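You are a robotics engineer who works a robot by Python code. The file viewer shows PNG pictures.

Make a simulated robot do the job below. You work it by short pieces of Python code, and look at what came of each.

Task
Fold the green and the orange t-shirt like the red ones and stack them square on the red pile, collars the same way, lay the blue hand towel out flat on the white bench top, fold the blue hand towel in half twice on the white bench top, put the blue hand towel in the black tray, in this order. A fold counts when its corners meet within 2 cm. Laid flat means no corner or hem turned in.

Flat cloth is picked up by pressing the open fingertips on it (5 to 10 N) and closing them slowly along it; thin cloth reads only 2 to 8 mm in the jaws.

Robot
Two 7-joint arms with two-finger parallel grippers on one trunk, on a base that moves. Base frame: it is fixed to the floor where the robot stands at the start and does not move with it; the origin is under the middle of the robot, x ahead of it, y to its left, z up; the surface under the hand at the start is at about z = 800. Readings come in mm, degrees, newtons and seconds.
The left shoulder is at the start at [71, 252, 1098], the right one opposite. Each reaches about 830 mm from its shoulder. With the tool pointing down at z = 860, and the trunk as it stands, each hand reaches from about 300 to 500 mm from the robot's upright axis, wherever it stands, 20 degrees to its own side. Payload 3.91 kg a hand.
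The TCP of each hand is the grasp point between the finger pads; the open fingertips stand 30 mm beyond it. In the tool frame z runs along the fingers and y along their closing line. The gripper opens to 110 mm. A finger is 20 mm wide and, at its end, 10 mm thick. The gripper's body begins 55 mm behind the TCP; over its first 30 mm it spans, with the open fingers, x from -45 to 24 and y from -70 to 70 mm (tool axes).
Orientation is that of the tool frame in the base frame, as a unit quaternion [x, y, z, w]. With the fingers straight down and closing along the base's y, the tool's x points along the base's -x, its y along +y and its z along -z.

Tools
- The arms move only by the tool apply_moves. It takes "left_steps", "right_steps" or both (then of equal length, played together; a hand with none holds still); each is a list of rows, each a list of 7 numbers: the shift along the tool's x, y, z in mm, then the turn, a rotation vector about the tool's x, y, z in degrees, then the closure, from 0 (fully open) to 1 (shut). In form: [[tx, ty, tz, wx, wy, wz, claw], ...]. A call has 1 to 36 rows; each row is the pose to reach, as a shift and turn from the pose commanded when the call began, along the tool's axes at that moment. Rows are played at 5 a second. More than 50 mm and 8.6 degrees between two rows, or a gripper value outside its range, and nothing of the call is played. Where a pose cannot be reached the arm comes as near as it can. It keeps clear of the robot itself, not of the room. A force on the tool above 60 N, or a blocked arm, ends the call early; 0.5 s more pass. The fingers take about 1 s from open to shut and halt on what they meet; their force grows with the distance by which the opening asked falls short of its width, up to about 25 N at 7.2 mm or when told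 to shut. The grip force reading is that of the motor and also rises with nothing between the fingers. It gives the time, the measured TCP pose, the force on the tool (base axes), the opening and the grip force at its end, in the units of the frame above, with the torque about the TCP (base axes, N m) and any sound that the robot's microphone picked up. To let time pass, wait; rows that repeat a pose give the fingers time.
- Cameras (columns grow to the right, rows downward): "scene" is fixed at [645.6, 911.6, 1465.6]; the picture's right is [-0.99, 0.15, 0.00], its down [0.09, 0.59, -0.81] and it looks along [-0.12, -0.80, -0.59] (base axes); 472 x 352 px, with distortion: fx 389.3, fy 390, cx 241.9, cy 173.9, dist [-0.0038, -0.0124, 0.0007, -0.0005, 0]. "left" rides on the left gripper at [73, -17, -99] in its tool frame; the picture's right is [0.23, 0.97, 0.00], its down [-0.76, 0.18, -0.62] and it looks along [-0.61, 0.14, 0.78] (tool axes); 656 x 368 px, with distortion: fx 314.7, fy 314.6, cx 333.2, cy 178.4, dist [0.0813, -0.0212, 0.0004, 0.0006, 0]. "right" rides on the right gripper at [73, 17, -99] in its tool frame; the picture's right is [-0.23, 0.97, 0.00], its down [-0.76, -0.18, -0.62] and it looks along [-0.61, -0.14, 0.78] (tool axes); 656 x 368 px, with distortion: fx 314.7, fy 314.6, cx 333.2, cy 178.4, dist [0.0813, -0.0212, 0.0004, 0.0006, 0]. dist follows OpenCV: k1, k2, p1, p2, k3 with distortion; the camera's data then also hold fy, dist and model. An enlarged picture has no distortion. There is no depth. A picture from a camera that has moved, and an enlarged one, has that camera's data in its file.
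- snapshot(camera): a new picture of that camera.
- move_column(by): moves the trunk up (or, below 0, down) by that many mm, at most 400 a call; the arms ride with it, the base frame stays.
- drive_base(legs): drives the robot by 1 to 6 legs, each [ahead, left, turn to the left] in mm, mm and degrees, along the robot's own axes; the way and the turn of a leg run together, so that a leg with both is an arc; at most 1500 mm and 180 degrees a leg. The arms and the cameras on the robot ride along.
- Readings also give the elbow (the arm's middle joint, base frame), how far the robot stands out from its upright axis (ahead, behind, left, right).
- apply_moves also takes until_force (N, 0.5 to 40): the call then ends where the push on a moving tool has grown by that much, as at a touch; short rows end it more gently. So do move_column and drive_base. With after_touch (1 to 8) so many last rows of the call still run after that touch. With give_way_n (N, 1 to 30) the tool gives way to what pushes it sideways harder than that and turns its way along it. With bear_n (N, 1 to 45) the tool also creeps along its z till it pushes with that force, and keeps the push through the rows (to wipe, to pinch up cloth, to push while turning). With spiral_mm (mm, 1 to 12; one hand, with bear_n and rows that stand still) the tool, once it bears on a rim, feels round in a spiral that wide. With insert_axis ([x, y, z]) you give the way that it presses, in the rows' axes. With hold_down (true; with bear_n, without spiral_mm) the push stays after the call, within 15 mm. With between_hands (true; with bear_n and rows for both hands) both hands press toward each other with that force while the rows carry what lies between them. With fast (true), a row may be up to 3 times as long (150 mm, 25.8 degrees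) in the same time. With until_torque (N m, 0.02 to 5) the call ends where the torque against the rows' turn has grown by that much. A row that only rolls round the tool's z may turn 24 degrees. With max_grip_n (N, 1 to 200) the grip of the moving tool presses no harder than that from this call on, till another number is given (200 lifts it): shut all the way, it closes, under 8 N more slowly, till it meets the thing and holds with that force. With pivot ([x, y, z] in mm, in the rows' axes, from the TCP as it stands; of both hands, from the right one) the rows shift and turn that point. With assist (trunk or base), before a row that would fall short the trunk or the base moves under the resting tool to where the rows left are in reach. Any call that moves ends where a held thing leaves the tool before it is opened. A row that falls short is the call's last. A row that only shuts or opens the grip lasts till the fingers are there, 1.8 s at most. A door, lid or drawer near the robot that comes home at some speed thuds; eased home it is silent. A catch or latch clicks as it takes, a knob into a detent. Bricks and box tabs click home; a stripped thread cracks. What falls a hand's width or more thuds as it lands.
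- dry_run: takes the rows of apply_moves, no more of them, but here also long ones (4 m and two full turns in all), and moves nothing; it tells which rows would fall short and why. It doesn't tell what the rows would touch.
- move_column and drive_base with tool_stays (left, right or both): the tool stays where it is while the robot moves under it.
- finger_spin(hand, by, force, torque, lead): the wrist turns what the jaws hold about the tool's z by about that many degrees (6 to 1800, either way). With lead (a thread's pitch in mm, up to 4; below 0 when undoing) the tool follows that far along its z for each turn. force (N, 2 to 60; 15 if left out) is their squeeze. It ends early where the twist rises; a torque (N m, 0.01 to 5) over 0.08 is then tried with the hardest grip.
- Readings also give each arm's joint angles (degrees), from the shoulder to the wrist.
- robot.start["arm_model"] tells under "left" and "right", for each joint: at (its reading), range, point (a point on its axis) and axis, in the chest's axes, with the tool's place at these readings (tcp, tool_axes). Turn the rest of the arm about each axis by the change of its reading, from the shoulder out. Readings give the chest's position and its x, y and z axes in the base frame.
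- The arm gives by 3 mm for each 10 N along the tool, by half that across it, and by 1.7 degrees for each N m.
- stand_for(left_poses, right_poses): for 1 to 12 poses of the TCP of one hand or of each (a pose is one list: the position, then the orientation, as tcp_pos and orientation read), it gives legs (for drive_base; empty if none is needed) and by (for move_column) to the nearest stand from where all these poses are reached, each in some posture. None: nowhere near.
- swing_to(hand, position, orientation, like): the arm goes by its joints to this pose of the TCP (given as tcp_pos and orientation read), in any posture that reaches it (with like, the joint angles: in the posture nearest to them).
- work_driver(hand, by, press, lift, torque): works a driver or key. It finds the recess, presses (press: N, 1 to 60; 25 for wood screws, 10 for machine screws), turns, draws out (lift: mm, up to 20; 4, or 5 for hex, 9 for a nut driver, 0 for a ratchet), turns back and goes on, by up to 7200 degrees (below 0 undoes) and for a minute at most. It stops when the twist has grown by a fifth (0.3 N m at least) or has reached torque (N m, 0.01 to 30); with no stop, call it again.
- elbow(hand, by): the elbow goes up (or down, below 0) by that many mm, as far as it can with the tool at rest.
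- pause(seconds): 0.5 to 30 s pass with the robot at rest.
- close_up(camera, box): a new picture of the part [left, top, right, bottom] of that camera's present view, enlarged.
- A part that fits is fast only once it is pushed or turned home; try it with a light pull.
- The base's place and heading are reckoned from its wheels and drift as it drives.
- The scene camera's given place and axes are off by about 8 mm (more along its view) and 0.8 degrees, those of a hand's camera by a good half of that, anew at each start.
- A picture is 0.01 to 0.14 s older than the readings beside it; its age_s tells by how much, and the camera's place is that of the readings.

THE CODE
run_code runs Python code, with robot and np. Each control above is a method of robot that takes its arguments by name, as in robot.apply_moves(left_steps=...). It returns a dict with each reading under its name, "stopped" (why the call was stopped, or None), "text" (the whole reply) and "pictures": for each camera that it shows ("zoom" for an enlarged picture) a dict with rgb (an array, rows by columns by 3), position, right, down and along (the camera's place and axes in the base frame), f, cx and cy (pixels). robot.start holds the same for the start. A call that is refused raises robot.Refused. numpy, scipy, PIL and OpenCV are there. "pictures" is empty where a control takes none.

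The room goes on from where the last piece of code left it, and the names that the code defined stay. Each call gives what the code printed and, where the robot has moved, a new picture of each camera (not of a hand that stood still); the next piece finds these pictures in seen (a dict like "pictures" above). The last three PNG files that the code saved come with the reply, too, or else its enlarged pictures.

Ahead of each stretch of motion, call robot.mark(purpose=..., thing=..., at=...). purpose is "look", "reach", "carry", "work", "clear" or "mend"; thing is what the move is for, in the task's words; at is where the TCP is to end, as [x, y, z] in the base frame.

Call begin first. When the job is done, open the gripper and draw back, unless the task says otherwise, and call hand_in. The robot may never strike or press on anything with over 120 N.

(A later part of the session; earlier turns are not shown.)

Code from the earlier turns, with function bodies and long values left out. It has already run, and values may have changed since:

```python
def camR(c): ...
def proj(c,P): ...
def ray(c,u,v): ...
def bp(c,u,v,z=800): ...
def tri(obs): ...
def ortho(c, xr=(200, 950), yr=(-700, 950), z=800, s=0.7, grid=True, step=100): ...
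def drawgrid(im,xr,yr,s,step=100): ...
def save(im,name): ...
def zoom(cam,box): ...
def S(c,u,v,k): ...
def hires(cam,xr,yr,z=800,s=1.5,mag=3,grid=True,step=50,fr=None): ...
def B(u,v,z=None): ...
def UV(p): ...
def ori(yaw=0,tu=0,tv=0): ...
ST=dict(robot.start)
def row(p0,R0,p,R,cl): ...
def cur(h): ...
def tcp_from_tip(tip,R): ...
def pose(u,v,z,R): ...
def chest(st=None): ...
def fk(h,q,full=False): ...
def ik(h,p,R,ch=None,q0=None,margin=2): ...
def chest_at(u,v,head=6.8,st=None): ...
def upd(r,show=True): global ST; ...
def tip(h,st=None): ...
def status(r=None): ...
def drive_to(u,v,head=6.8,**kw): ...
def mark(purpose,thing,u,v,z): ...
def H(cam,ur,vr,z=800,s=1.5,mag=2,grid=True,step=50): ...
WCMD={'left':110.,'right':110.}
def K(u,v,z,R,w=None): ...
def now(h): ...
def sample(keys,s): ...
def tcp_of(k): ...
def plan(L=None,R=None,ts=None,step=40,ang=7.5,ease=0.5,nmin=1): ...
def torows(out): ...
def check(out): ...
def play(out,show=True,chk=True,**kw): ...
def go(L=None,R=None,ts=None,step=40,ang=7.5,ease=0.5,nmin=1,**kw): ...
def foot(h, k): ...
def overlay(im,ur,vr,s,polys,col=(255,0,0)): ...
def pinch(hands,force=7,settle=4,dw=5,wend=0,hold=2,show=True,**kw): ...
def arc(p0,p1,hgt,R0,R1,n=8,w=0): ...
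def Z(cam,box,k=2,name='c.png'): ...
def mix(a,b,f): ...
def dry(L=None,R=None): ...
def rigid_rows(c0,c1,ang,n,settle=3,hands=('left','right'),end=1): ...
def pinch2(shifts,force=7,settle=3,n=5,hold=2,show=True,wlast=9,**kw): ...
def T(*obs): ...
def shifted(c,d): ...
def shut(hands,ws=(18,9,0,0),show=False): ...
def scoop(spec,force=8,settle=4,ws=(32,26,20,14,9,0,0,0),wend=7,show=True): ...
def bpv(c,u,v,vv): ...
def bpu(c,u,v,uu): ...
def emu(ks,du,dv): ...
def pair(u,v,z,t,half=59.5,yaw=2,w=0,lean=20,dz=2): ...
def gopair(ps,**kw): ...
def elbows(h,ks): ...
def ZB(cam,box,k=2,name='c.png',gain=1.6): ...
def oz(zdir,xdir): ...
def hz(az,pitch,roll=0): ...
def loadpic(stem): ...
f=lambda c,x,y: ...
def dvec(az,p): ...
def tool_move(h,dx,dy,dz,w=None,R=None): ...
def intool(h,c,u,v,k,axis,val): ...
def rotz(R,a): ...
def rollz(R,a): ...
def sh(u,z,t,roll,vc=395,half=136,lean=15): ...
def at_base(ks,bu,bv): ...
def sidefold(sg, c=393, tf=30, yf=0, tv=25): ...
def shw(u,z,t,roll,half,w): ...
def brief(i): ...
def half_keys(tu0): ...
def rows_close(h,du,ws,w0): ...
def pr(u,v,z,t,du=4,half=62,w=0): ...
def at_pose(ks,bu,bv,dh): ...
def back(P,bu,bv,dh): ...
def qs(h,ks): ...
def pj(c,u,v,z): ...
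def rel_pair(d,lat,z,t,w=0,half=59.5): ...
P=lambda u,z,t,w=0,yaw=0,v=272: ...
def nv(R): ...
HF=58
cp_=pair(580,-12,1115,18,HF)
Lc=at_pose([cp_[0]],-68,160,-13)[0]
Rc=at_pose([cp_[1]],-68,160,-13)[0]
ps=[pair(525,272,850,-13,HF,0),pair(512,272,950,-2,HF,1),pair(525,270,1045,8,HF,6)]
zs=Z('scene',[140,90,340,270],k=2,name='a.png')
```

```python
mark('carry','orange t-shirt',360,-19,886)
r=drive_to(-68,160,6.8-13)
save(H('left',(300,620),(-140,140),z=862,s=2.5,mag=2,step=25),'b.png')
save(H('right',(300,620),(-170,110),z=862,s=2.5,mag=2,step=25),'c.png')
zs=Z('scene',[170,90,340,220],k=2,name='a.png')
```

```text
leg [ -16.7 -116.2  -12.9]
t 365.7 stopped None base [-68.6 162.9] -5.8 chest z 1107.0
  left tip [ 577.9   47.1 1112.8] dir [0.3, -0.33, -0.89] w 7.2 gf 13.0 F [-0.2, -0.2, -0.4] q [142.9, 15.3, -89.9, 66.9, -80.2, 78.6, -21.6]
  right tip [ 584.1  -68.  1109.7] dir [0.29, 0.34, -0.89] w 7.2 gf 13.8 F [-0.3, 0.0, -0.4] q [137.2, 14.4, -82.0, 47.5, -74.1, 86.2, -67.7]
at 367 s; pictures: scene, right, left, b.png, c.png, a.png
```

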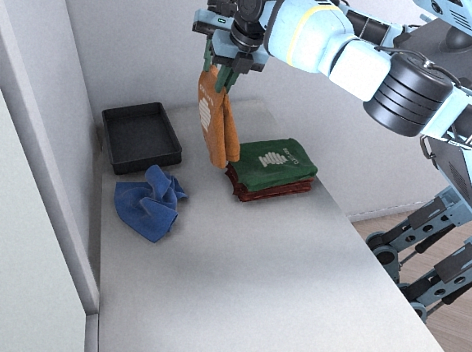

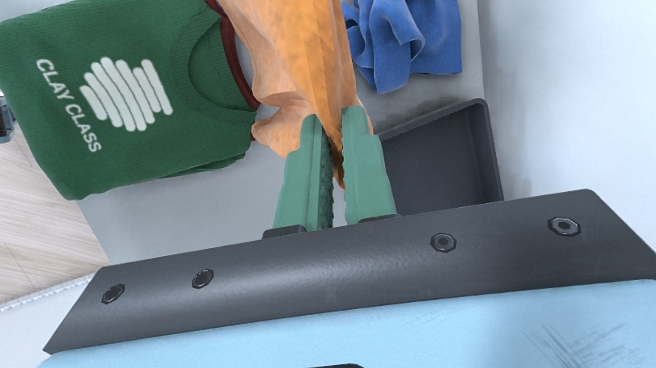

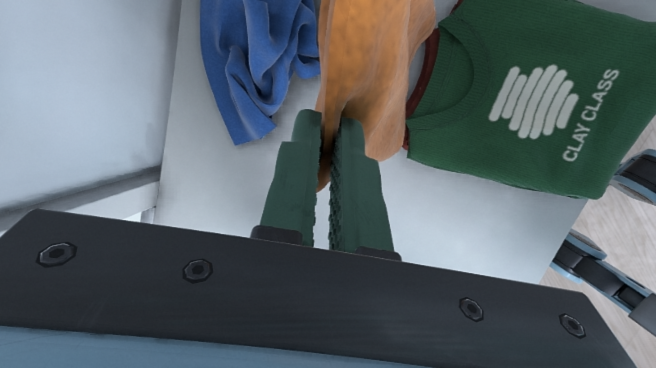

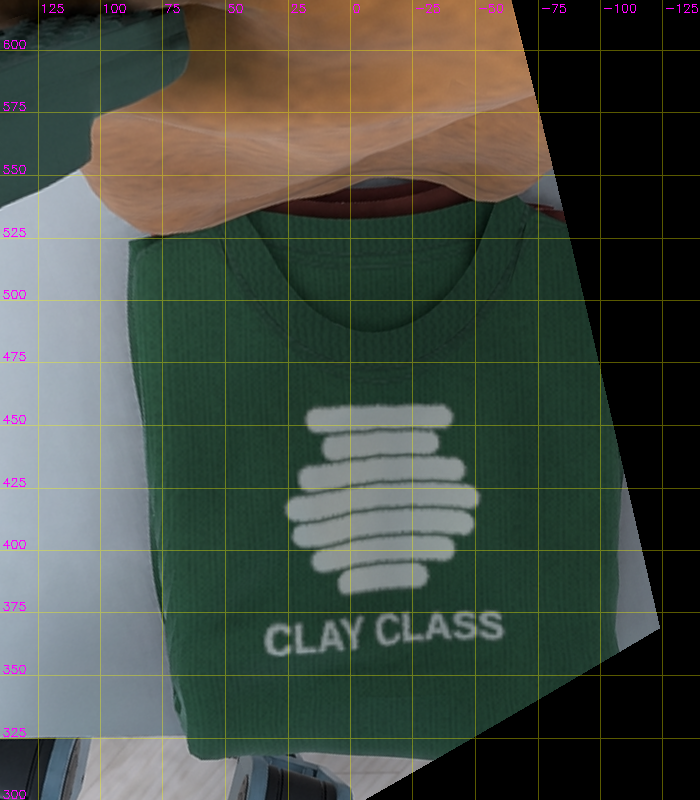

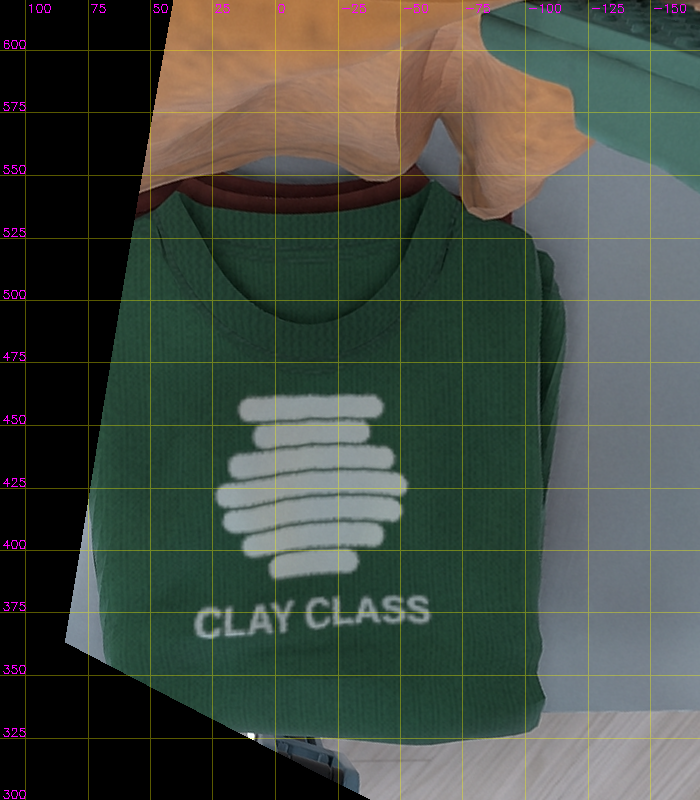

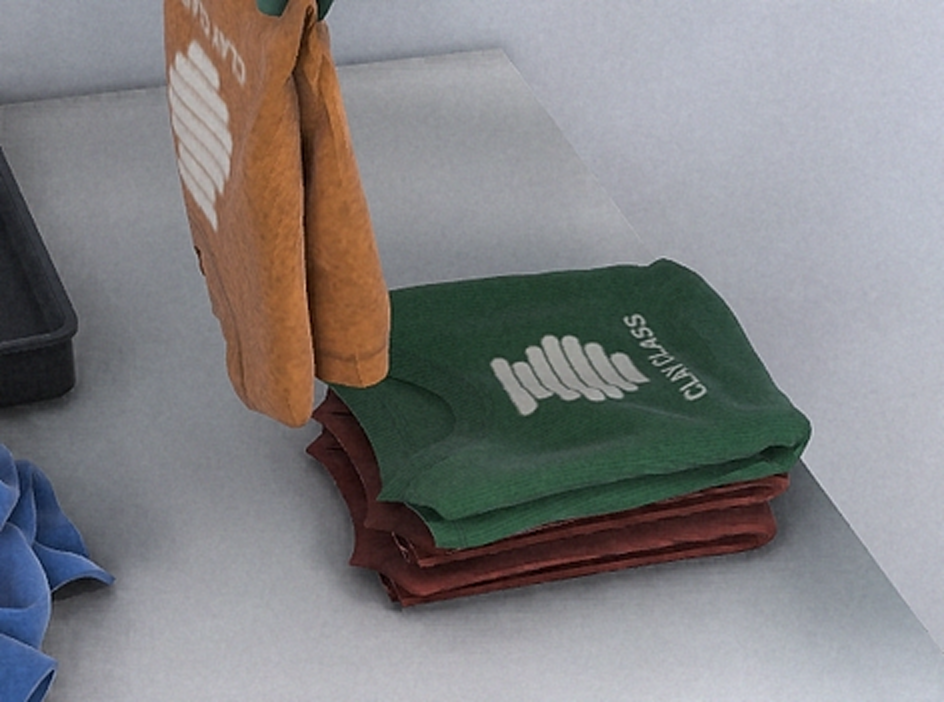

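```python
Q=lambda u,v,z,t,w=0: pair(u,v,z,t,HF,2.5,w)
ps=[Q(603,-10,1075,23),Q(608,-10,1028,24),Q(545,-11,1010,25),Q(495,-13,983,27),Q(440,-15.5,943,30),Q(402,-17.5,912,32)]
r=gopair(ps,step=20,ang=6,ease=0.6)
print(ST['stands out'])
zs=Z('scene',[200,115,335,215],k=2,name='a.png')
save(H('left',(300,620),(-140,140),z=880,s=2.5,mag=2,step=25),'b.png')
save(H('right',(300,620),(-170,110),z=880,s=2.5,mag=2,step=25),'c.png')
```

```text
t 373.2 stopped None base [-68.6 162.8] -5.8 chest z 1107.0
  left tip [399.8  40.1 913.4] dir [0.52, -0.32, -0.79] w 7.2 gf 12.7 F [0.3, -0.2, -0.1] q [134.1, 17.7, -105.0, 122.9, -123.5, 73.5, 39.4]
  right tip [404.1 -76.  912. ] dir [0.51, 0.32, -0.79] w 7.2 gf 13.2 F [-0.1, -0.1, -0.5] q [120.7, 53.9, -92.9, 125.7, -110.5, 55.2, -27.0]
  > left joints allow a turn about the tool's z of: [240.0, -180.0]
  > right joints allow a turn about the tool's z of: [240.0, -150.0]
[530.0, 300.0, 390.0, 570.0]
at 374 s; pictures: scene, right, left, a.png, b.png, c.png
```

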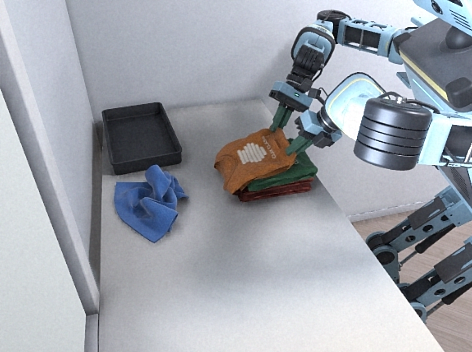

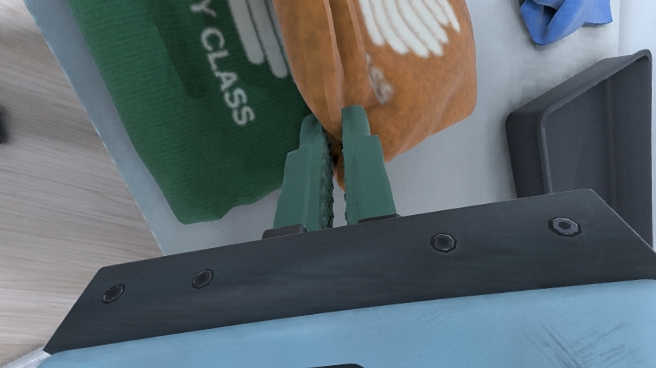

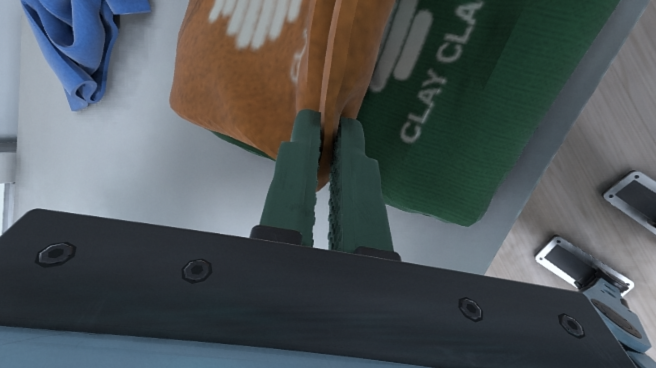

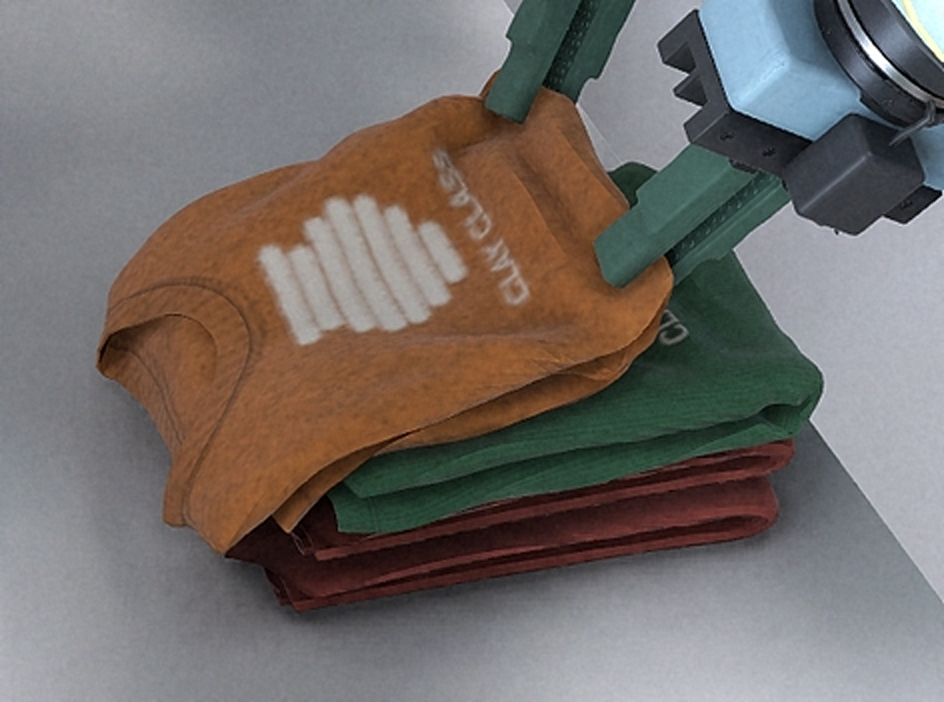

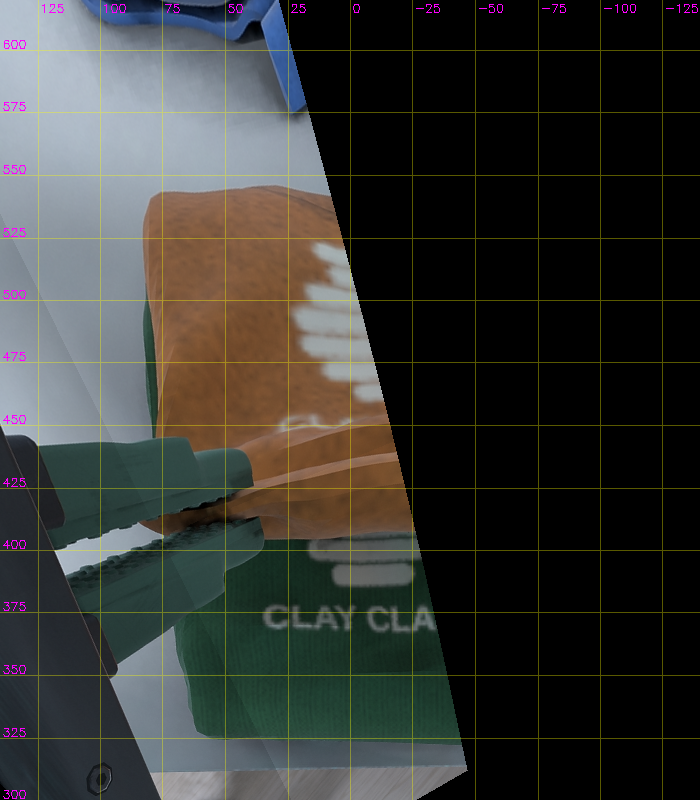

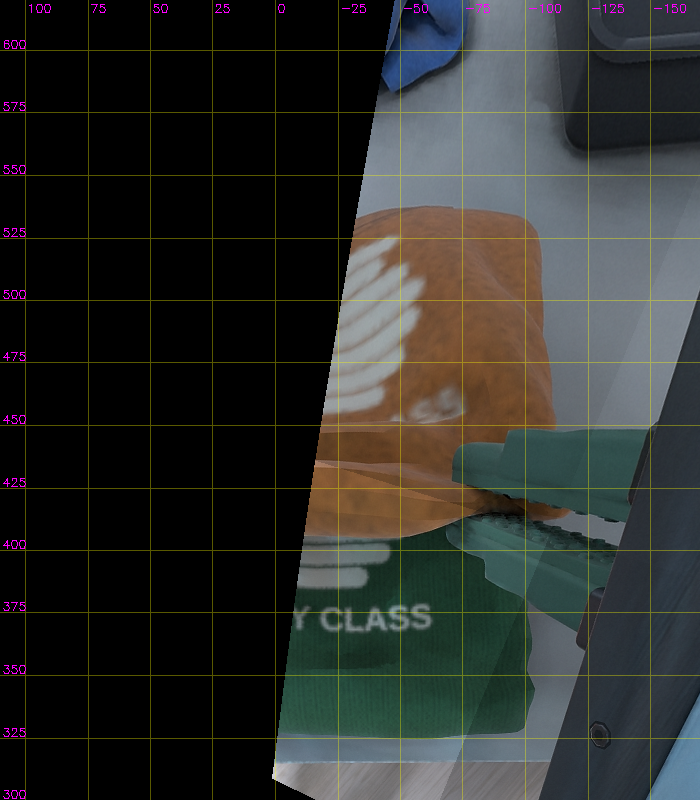

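```python
ps=[Q(380,-18.5,897,33),Q(361,-19.5,887,33)]
r=gopair(ps,step=9,ang=6,ease=0.6)
zs=Z('scene',[200,115,335,215],k=2,name='a.png')
save(H('left',(300,620),(-140,140),z=880,s=2.5,mag=2,step=25),'b.png')
save(H('right',(300,620),(-170,110),z=880,s=2.5,mag=2,step=25),'c.png')
```

```text
t 375.7 stopped None base [-68.6 162.8] -5.8 chest z 1106.7
  left tip [358.6  39.2 889.8] dir [0.53, -0.33, -0.78] w 7.2 gf 13.1 F [0.6, -0.3, 0.4] q [131.9, 13.4, -106.9, 128.1, -128.8, 78.4, 48.7]
  right tip [363.8 -77.1 886.8] dir [0.54, 0.32, -0.78] w 7.2 gf 14.4 F [-0.2, 0.4, -0.2] q [116.2, 58.8, -93.9, 134.5, -120.5, 54.7, -20.7]
  > left joints allow a turn about the tool's z of: [150.0, -170.0]
  > right joints allow a turn about the tool's z of: [240.0, -180.0]
at 376 s; pictures: scene, right, left, a.png, b.png, c.png
```

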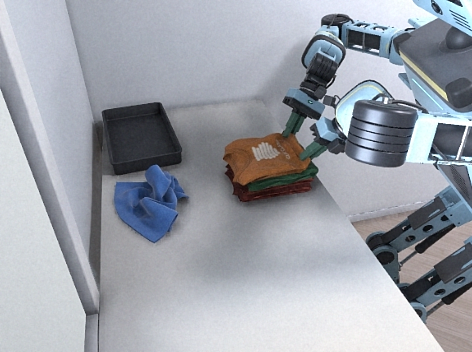

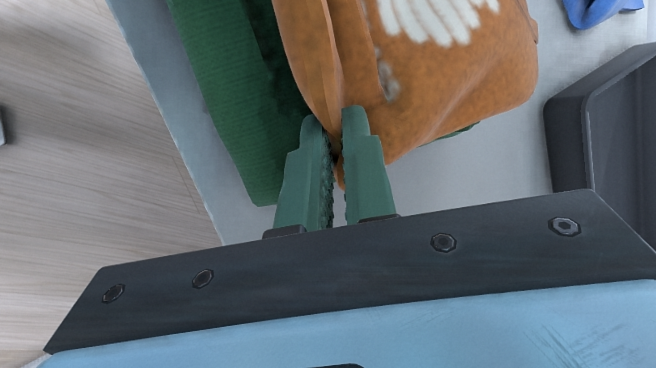

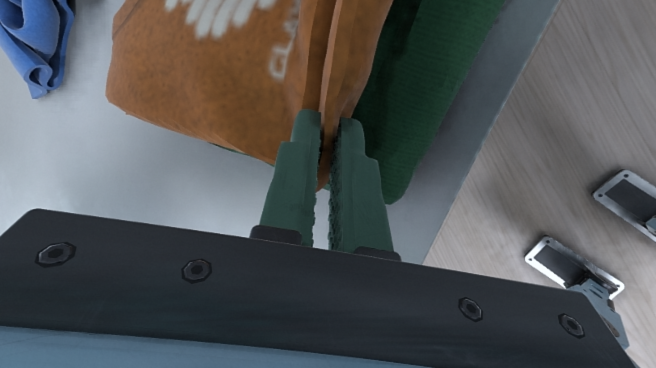

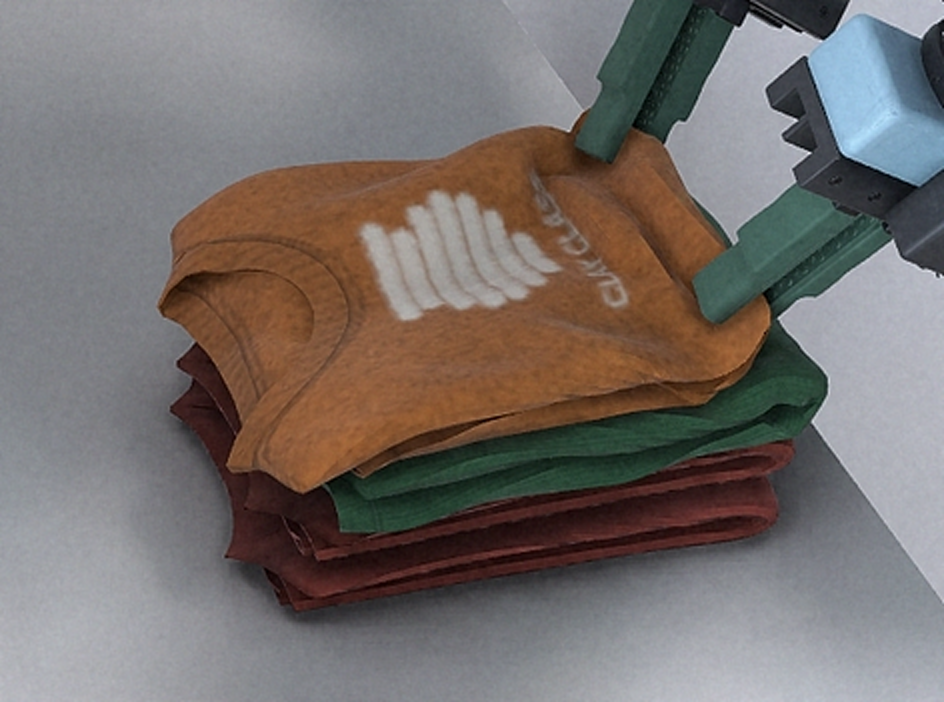

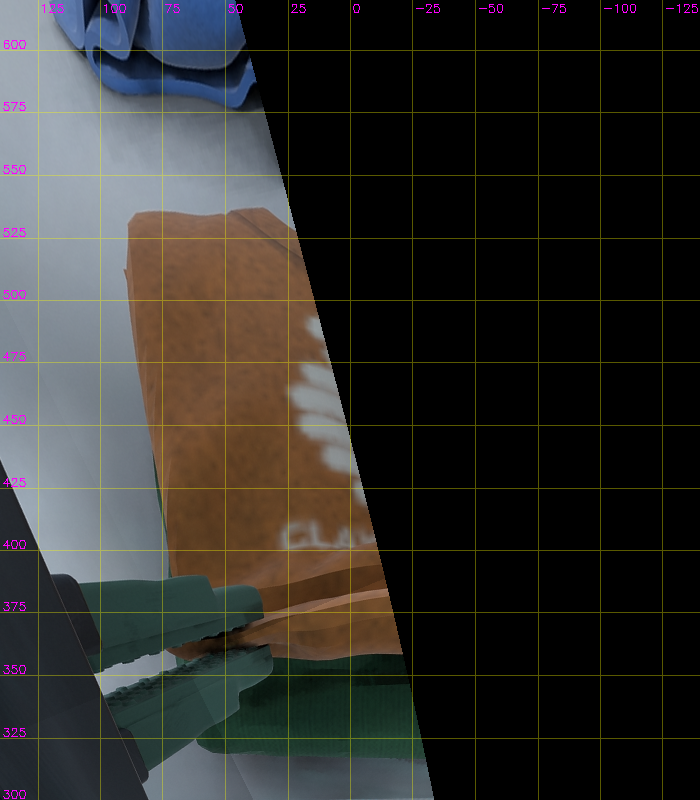

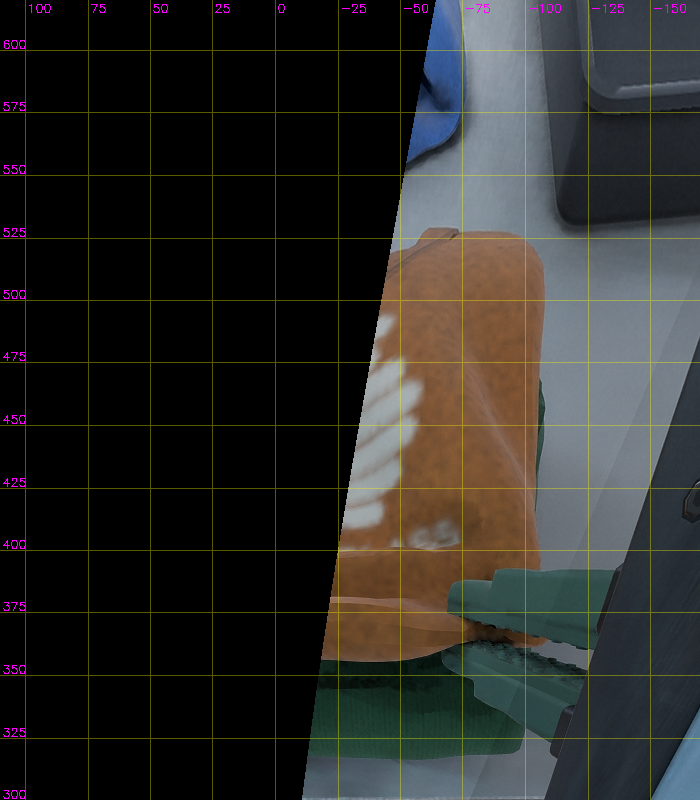

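```python
z2=Z('scene',[218,150,288,203],k=2,name='a.png')
for n,px,z in (('or shoulder',(302,492),868),('or hem',(362,477),866),('or collar L',(228,467),868),('or collar R',(160,307),872),('gr shoulder',(360,498),857),('gr hem',(340,530),843),('red2 collar',(245,507),837),('red1 collar',(226,556),815),('red2 sh',(315,548),835),('red1 sh',(300,592),812)):
    print(n,UV(bp(*S(zs,*px,2),z)).round())
zl=Z('left',[80,20,330,190],k=1.6,name='b.png')
zr=Z('right',[350,0,600,190],k=1.6,name='c.png')
```

```text
or shoulder [544.  90. 868.]
or hem [520.  84. 866.]
or collar L [566.  68. 868.]
or collar R [568. -33. 872.]
gr shoulder [521.  85. 857.]
gr hem [528.  84. 843.]
red2 collar [557.  54. 837.]
red1 collar [564.  54. 815.]
red2 sh [537.  82. 835.]
red1 sh [542.  79. 812.]
at 376 s; pictures: a.png, b.png, c.png
```

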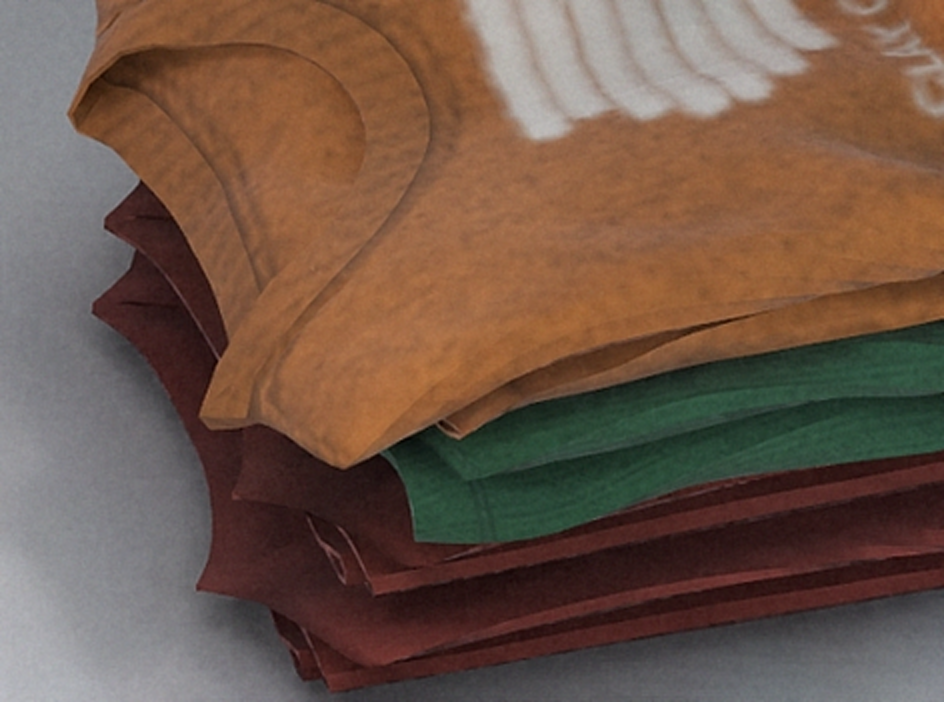

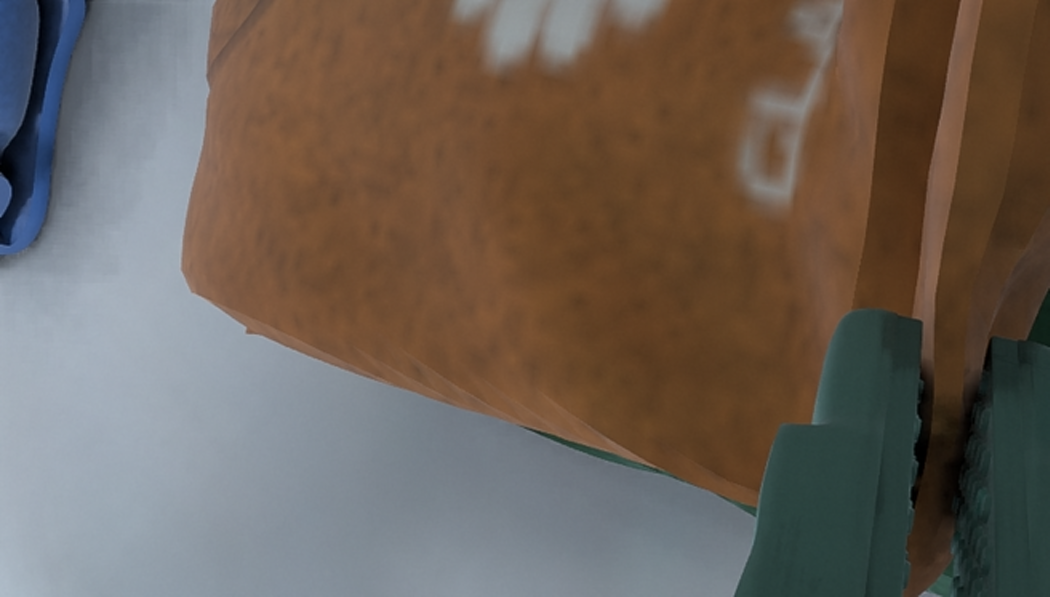

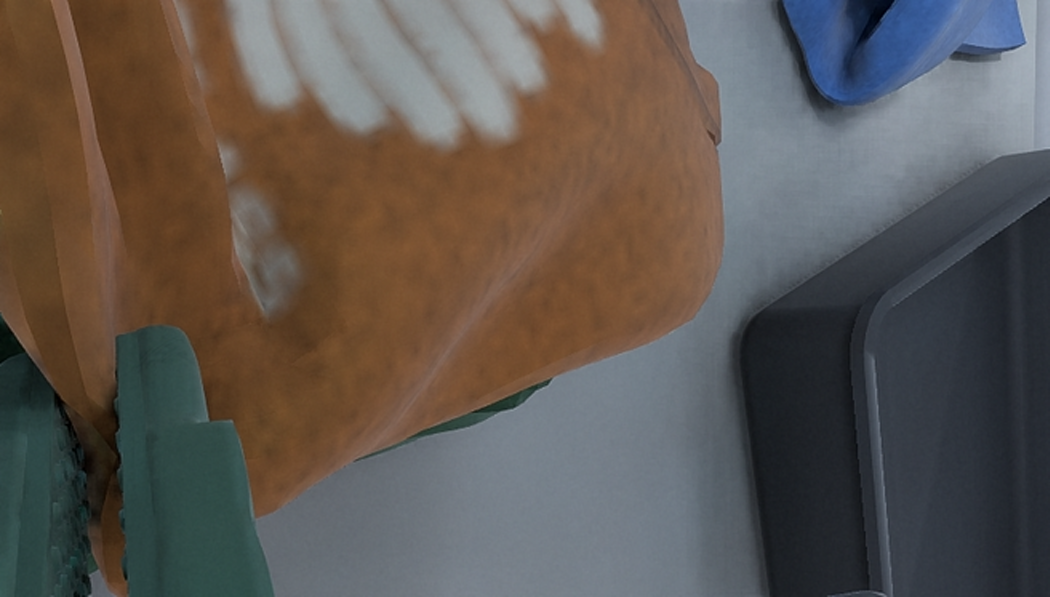

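```python
print('shoulder',T((z2,345,468,2),(zl,191,291,1.6)))
print('hem',T((z2,460,437,2),(zl,247,333,1.6)))
print('finger',T((zs,713,322,2),(zl,0,0,1.6))[0]*0, [UV(bp(*S(zs,713,322,2),z)).round() for z in (880,887,893)])
p,R,w=now('left'); print(foot('left',(p,R,7.2)))
```

```text
shoulder (array([545. ,  93.7, 870.9]), [0.2, 0.2])
hem (array([522.3,  94. , 873.3]), [0.4, 0.4])
finger [0. 0. 0.] [array([369.,  44., 880.]), array([374.,  53., 887.]), array([378.,  61., 893.])]
[array([[362.2,  49. , 888.1],
       [361. ,  30.3, 895.2],
       [369.5,  31.7, 900.3],
       [370.7,  50.4, 893.3]]), array([[356.2,  48. , 884.4],
       [355. ,  29.3, 891.4],
       [346.5,  27.9, 886.3],
       [347.7,  46.6, 879.2]])]
at 376 s; pictures: none, as the robot has not moved
```

```python
ps=[Q(358,-19.5,883.5,36.5),Q(351,-20,881.5,39)]
r=gopair(ps,step=4,ang=2,ease=0.4)
print(ST['stands out'])
z2=Z('scene',[218,150,288,203],k=2,name='a.png')
zl=Z('left',[80,20,330,190],k=1.6,name='b.png')
zs=Z('scene',[200,115,335,215],k=2,name='c.png')
```

```text
t 377.2 stopped None base [-68.7 162.8] -5.8 chest z 1106.7
  left tip [347.9  37.6 883.4] dir [0.62, -0.31, -0.72] w 7.2 gf 13.8 F [0.4, -0.4, 0.1] q [131.2, 8.5, -109.4, 129.8, -134.7, 85.5, 54.5]
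  right tip [353.9 -77.7 882.4] dir [0.62, 0.32, -0.72] w 7.2 gf 13.2 F [0.1, 0.1, -0.3] q [111.9, 61.7, -93.9, 139.3, -133.3, 53.3, -15.5]
  > left joints allow a turn about the tool's z of: [130.0, -160.0]
  > right joints allow a turn about the tool's z of: [260.0, -190.0]
[470.0, 300.0, 350.0, 590.0]
at 378 s; pictures: scene, right, left, a.png, b.png, c.png
```

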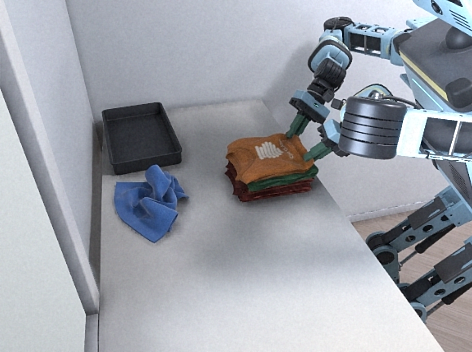

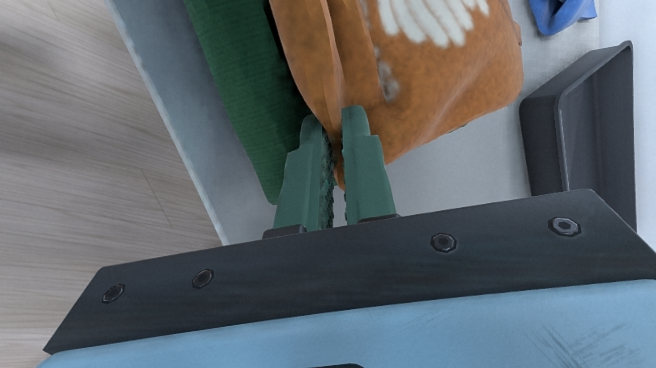

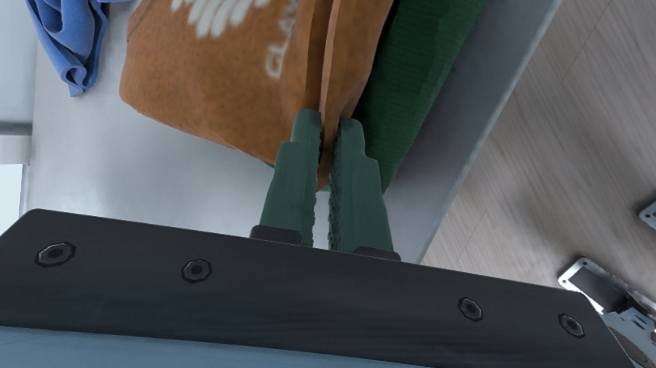

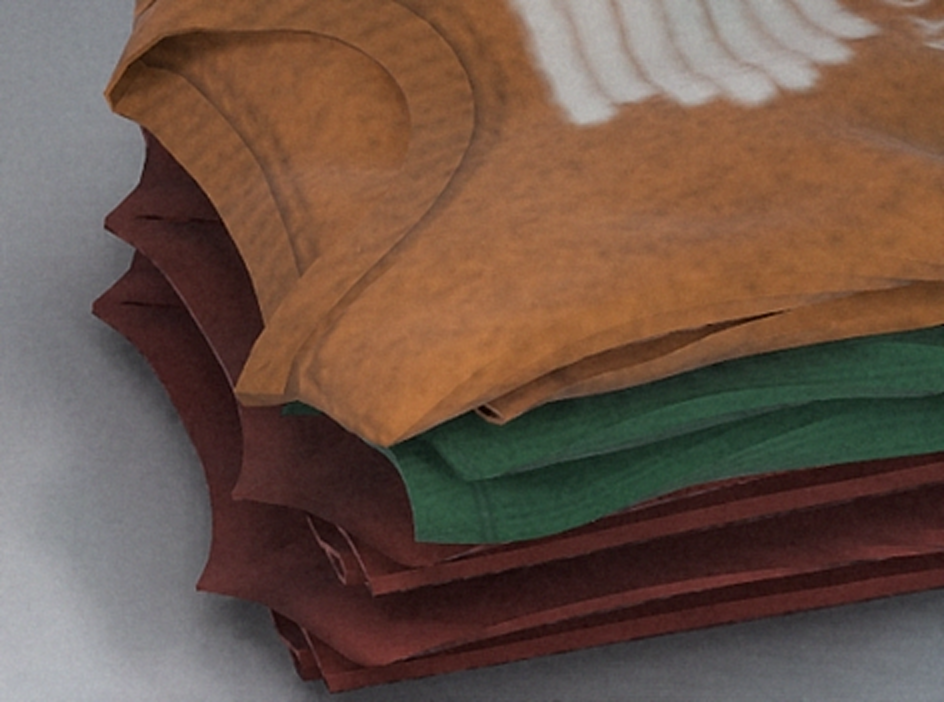

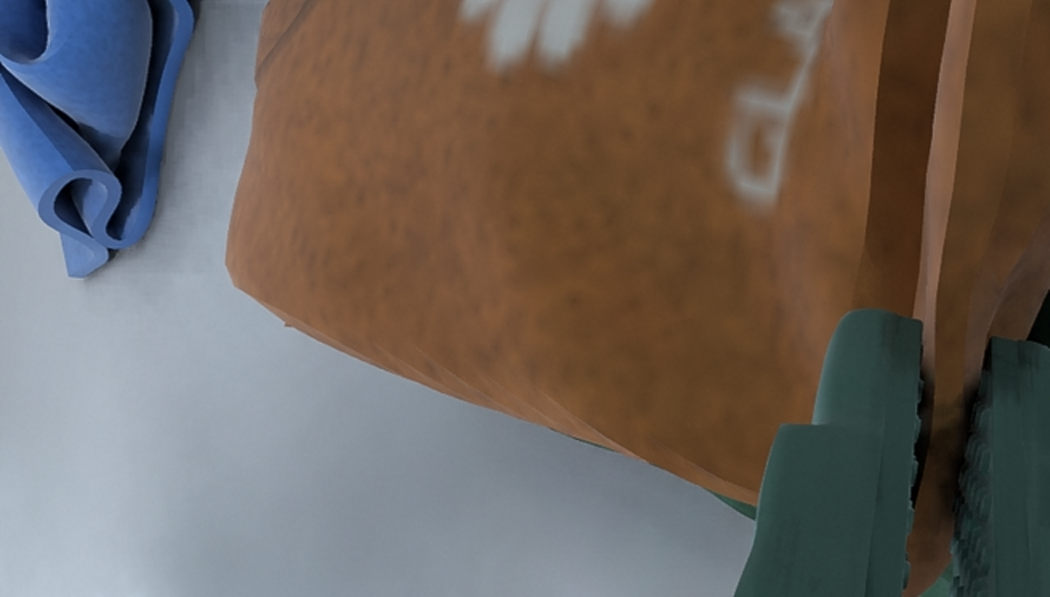

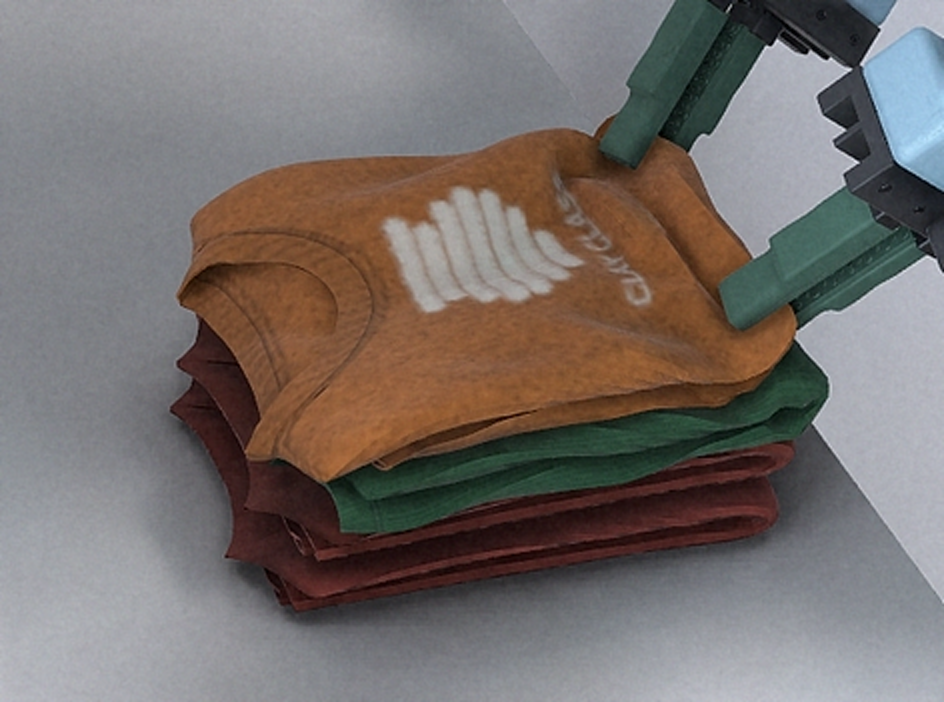

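```python
mark('clear','orange t-shirt',300,-15,940)
out={}
for h,yaw,tv in (('left',92.5,-20),('right',-87.5,20)):
    p,R,_=now(h); F0=p+nv(R)*3.6; ks=[]
    seq=[((6,0,5),39,15),((10,0,9),38,21),((4,0,11),33,24),((-5,0,13),27,27),((-14,0,14),21,30),((-24,0,15),15,33),((-33,0,17),10,35),((-41,0,21),6,36),((-46,0,32),4,36),((-44,0,50),4,36),((-38,0,68),4,36)]
    for d,t,w in seq:
        Rn=ori(yaw,t,tv); ks.append((F0+np.array(d)-nv(Rn)*w/2,Rn,w))
    out[h]=ks
r=play(out)
z2=Z('scene',[218,150,288,203],k=2,name='a.png')
zs=Z('scene',[200,115,335,215],k=2,name='c.png')
```

```text
t 380.5 stopped None base [-68.6 162.8] -5.8 chest z 1107.4
  left tip [295.4  37.4 952.8] dir [0.06, -0.34, -0.94] w 36.0 gf 0.0 F [0.0, -0.2, 0.2] q [132.9, 19.8, -90.5, 122.5, -89.9, 70.5, 30.0]
  right tip [300.6 -78.6 950.4] dir [0.07, 0.35, -0.93] w 36.0 gf 0.2 F [-0.3, -0.1, -0.2] q [129.3, 55.4, -89.6, 125.6, -73.4, 74.1, -35.3]
  > left joints allow a turn about the tool's z of: [200.0, -140.0]
  > right joints allow a turn about the tool's z of: [210.0, -140.0]
at 380 s; pictures: scene, right, left, a.png, c.png
```

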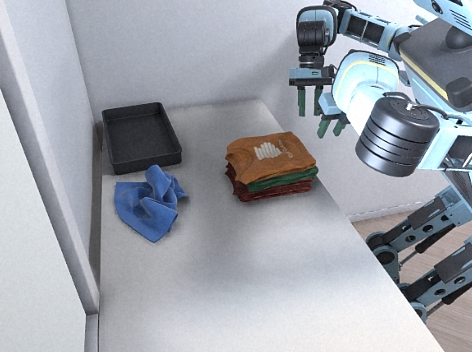

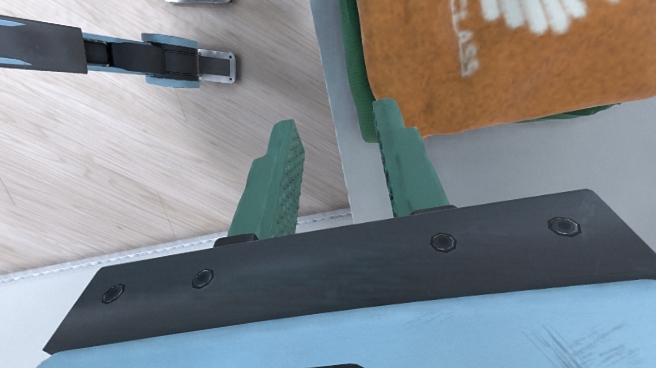

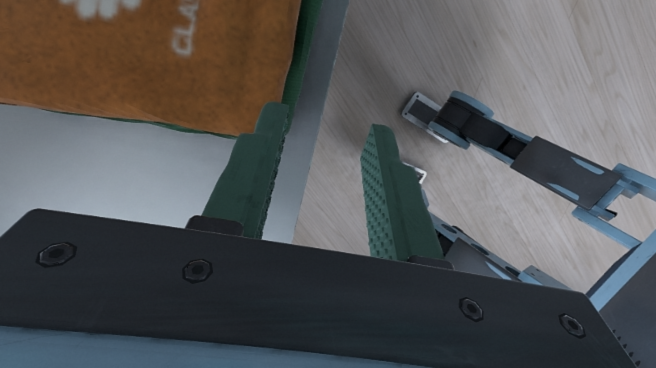

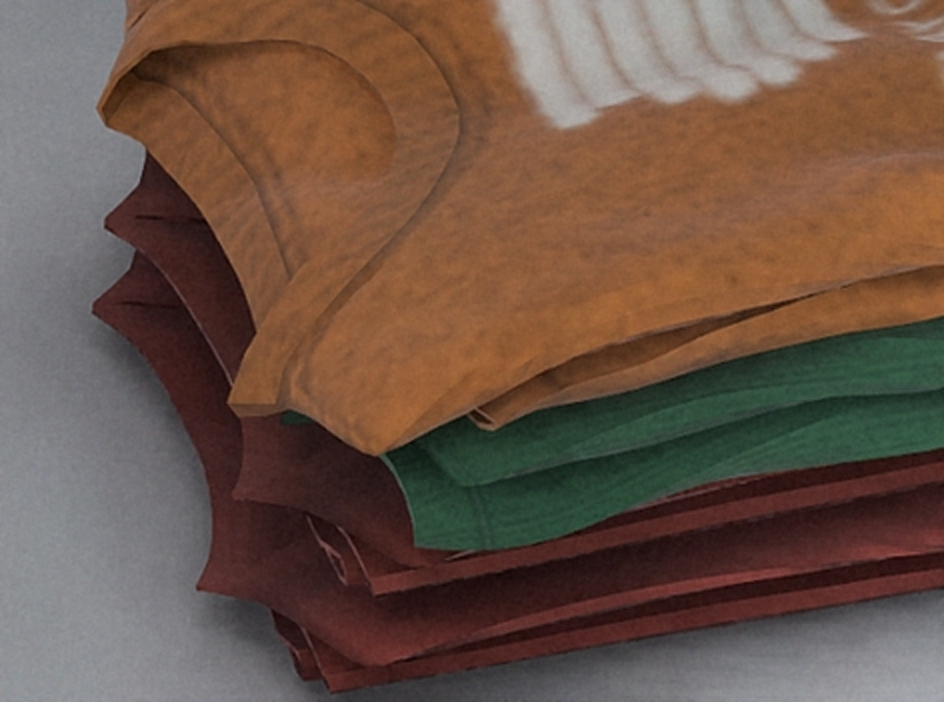

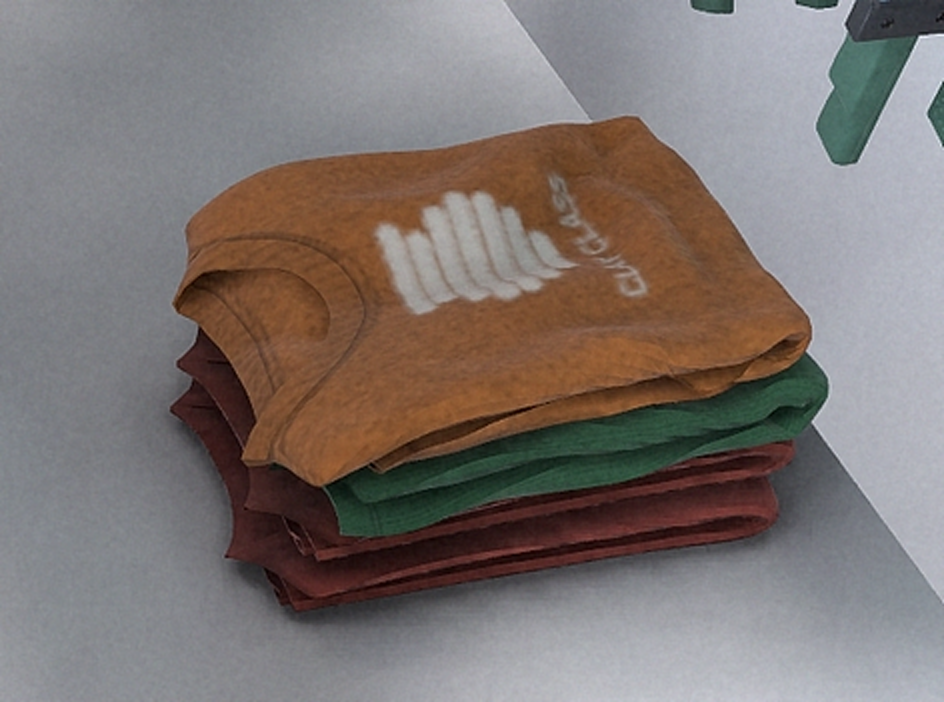

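```python
save(H('left',(280,560),(-40,120),z=885,s=3.5,mag=2,step=25),'a.png')
save(H('right',(280,560),(-160,0),z=885,s=3.5,mag=2,step=25),'b.png')
zl=zoom('left',[0,0,330,185]); zr=zoom('right',[330,0,656,185])
save(np.vstack([zl['rgb'],zr['rgb']]),'c.png'); print(zl['rgb'].shape,zr['rgb'].shape)
```

```text
(373, 656, 3) (373, 656, 3)
at 380 s; pictures: a.png, b.png, c.png
```

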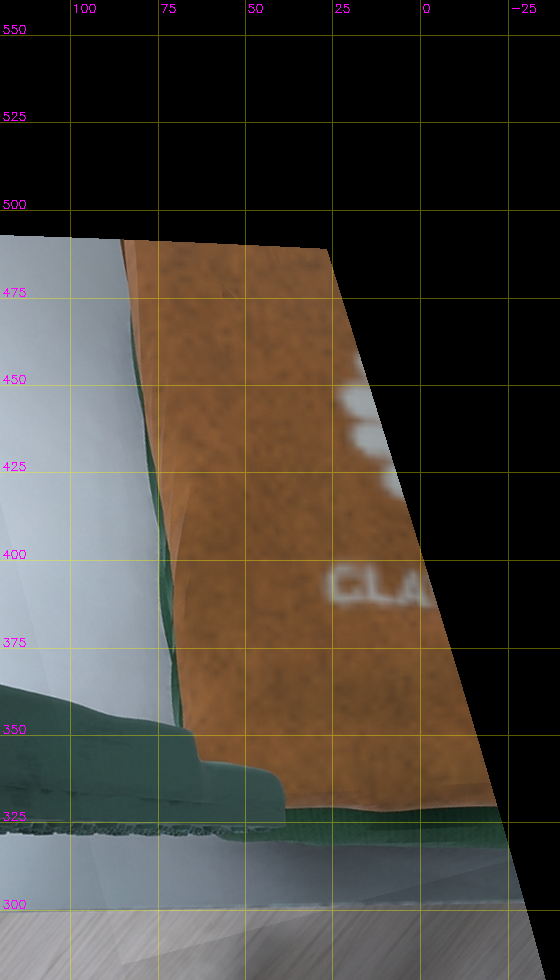

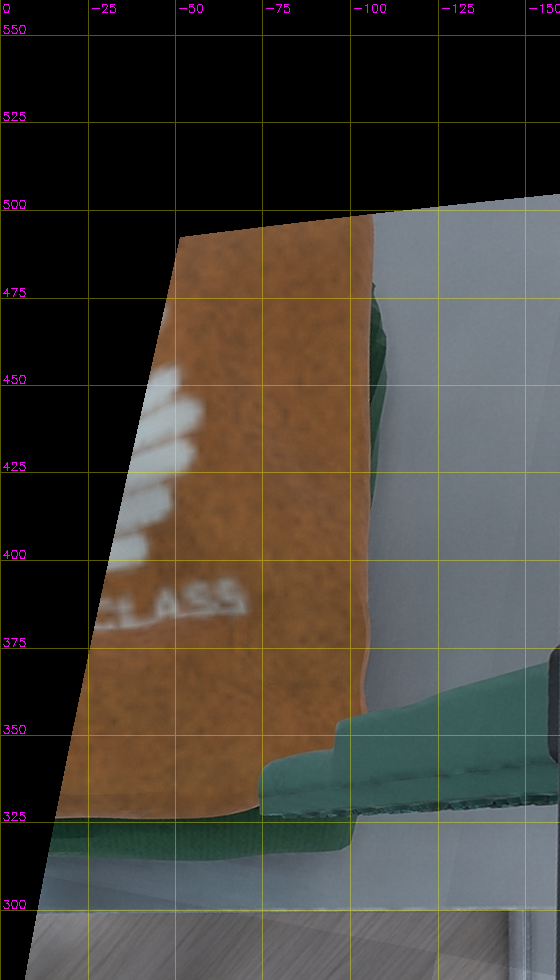

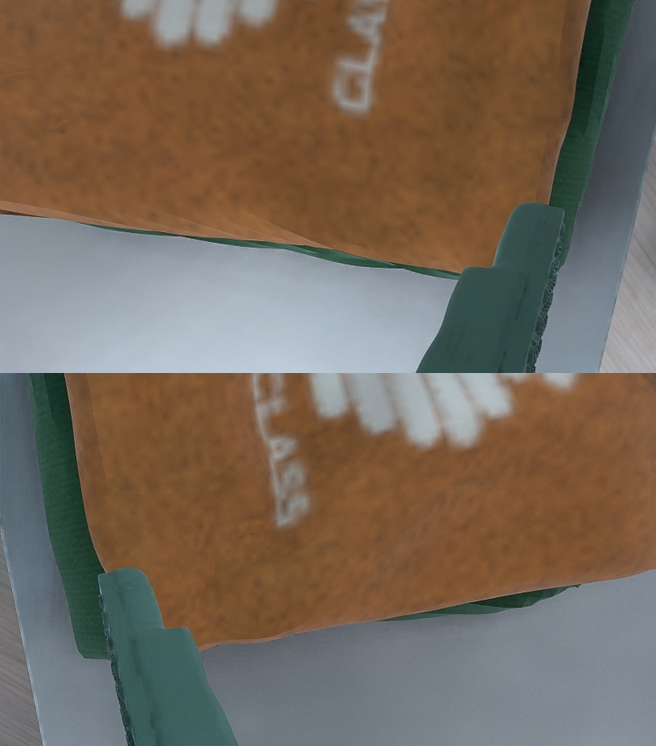

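```python
mark('mend','orange t-shirt',346,-18,880)
D=lambda u,z,t,w: pair(u,-18.5,z,t,65,1,w)
r=gopair([D(335,925,0,52),D(346,898,-3,52),D(346,880,-4,52)],step=14,ease=0.6)
r=upd(robot.pause(seconds=0.5),False); print(ST['left_force'],ST['right_force'])
zs=Z('scene',[200,115,335,215],k=2,name='c.png')
```

```text
t 383.0 stopped None base [-68.6 162.8] -5.8 chest z 1109.3
  left tip [344.9  46.3 882.1] dir [-0.06, -0.34, -0.94] w 52.0 gf 0.0 F [0.1, -0.3, 0.5] q [122.5, 24.4, -95.0, 113.4, -89.9, 65.1, 13.0]
  right tip [347.3 -84.  880.3] dir [-0.07, 0.34, -0.94] w 52.0 gf 0.0 F [0.0, -0.1, 0.0] q [120.6, 47.0, -93.2, 109.6, -74.2, 75.0, -43.5]
  > left joints allow a turn about the tool's z of: [180.0, -160.0]
  > right joints allow a turn about the tool's z of: [240.0, -130.0]
[0.0, -0.4, 0.5] [0.0, -0.2, 0.0]
at 383 s; pictures: scene, right, left, c.png
```

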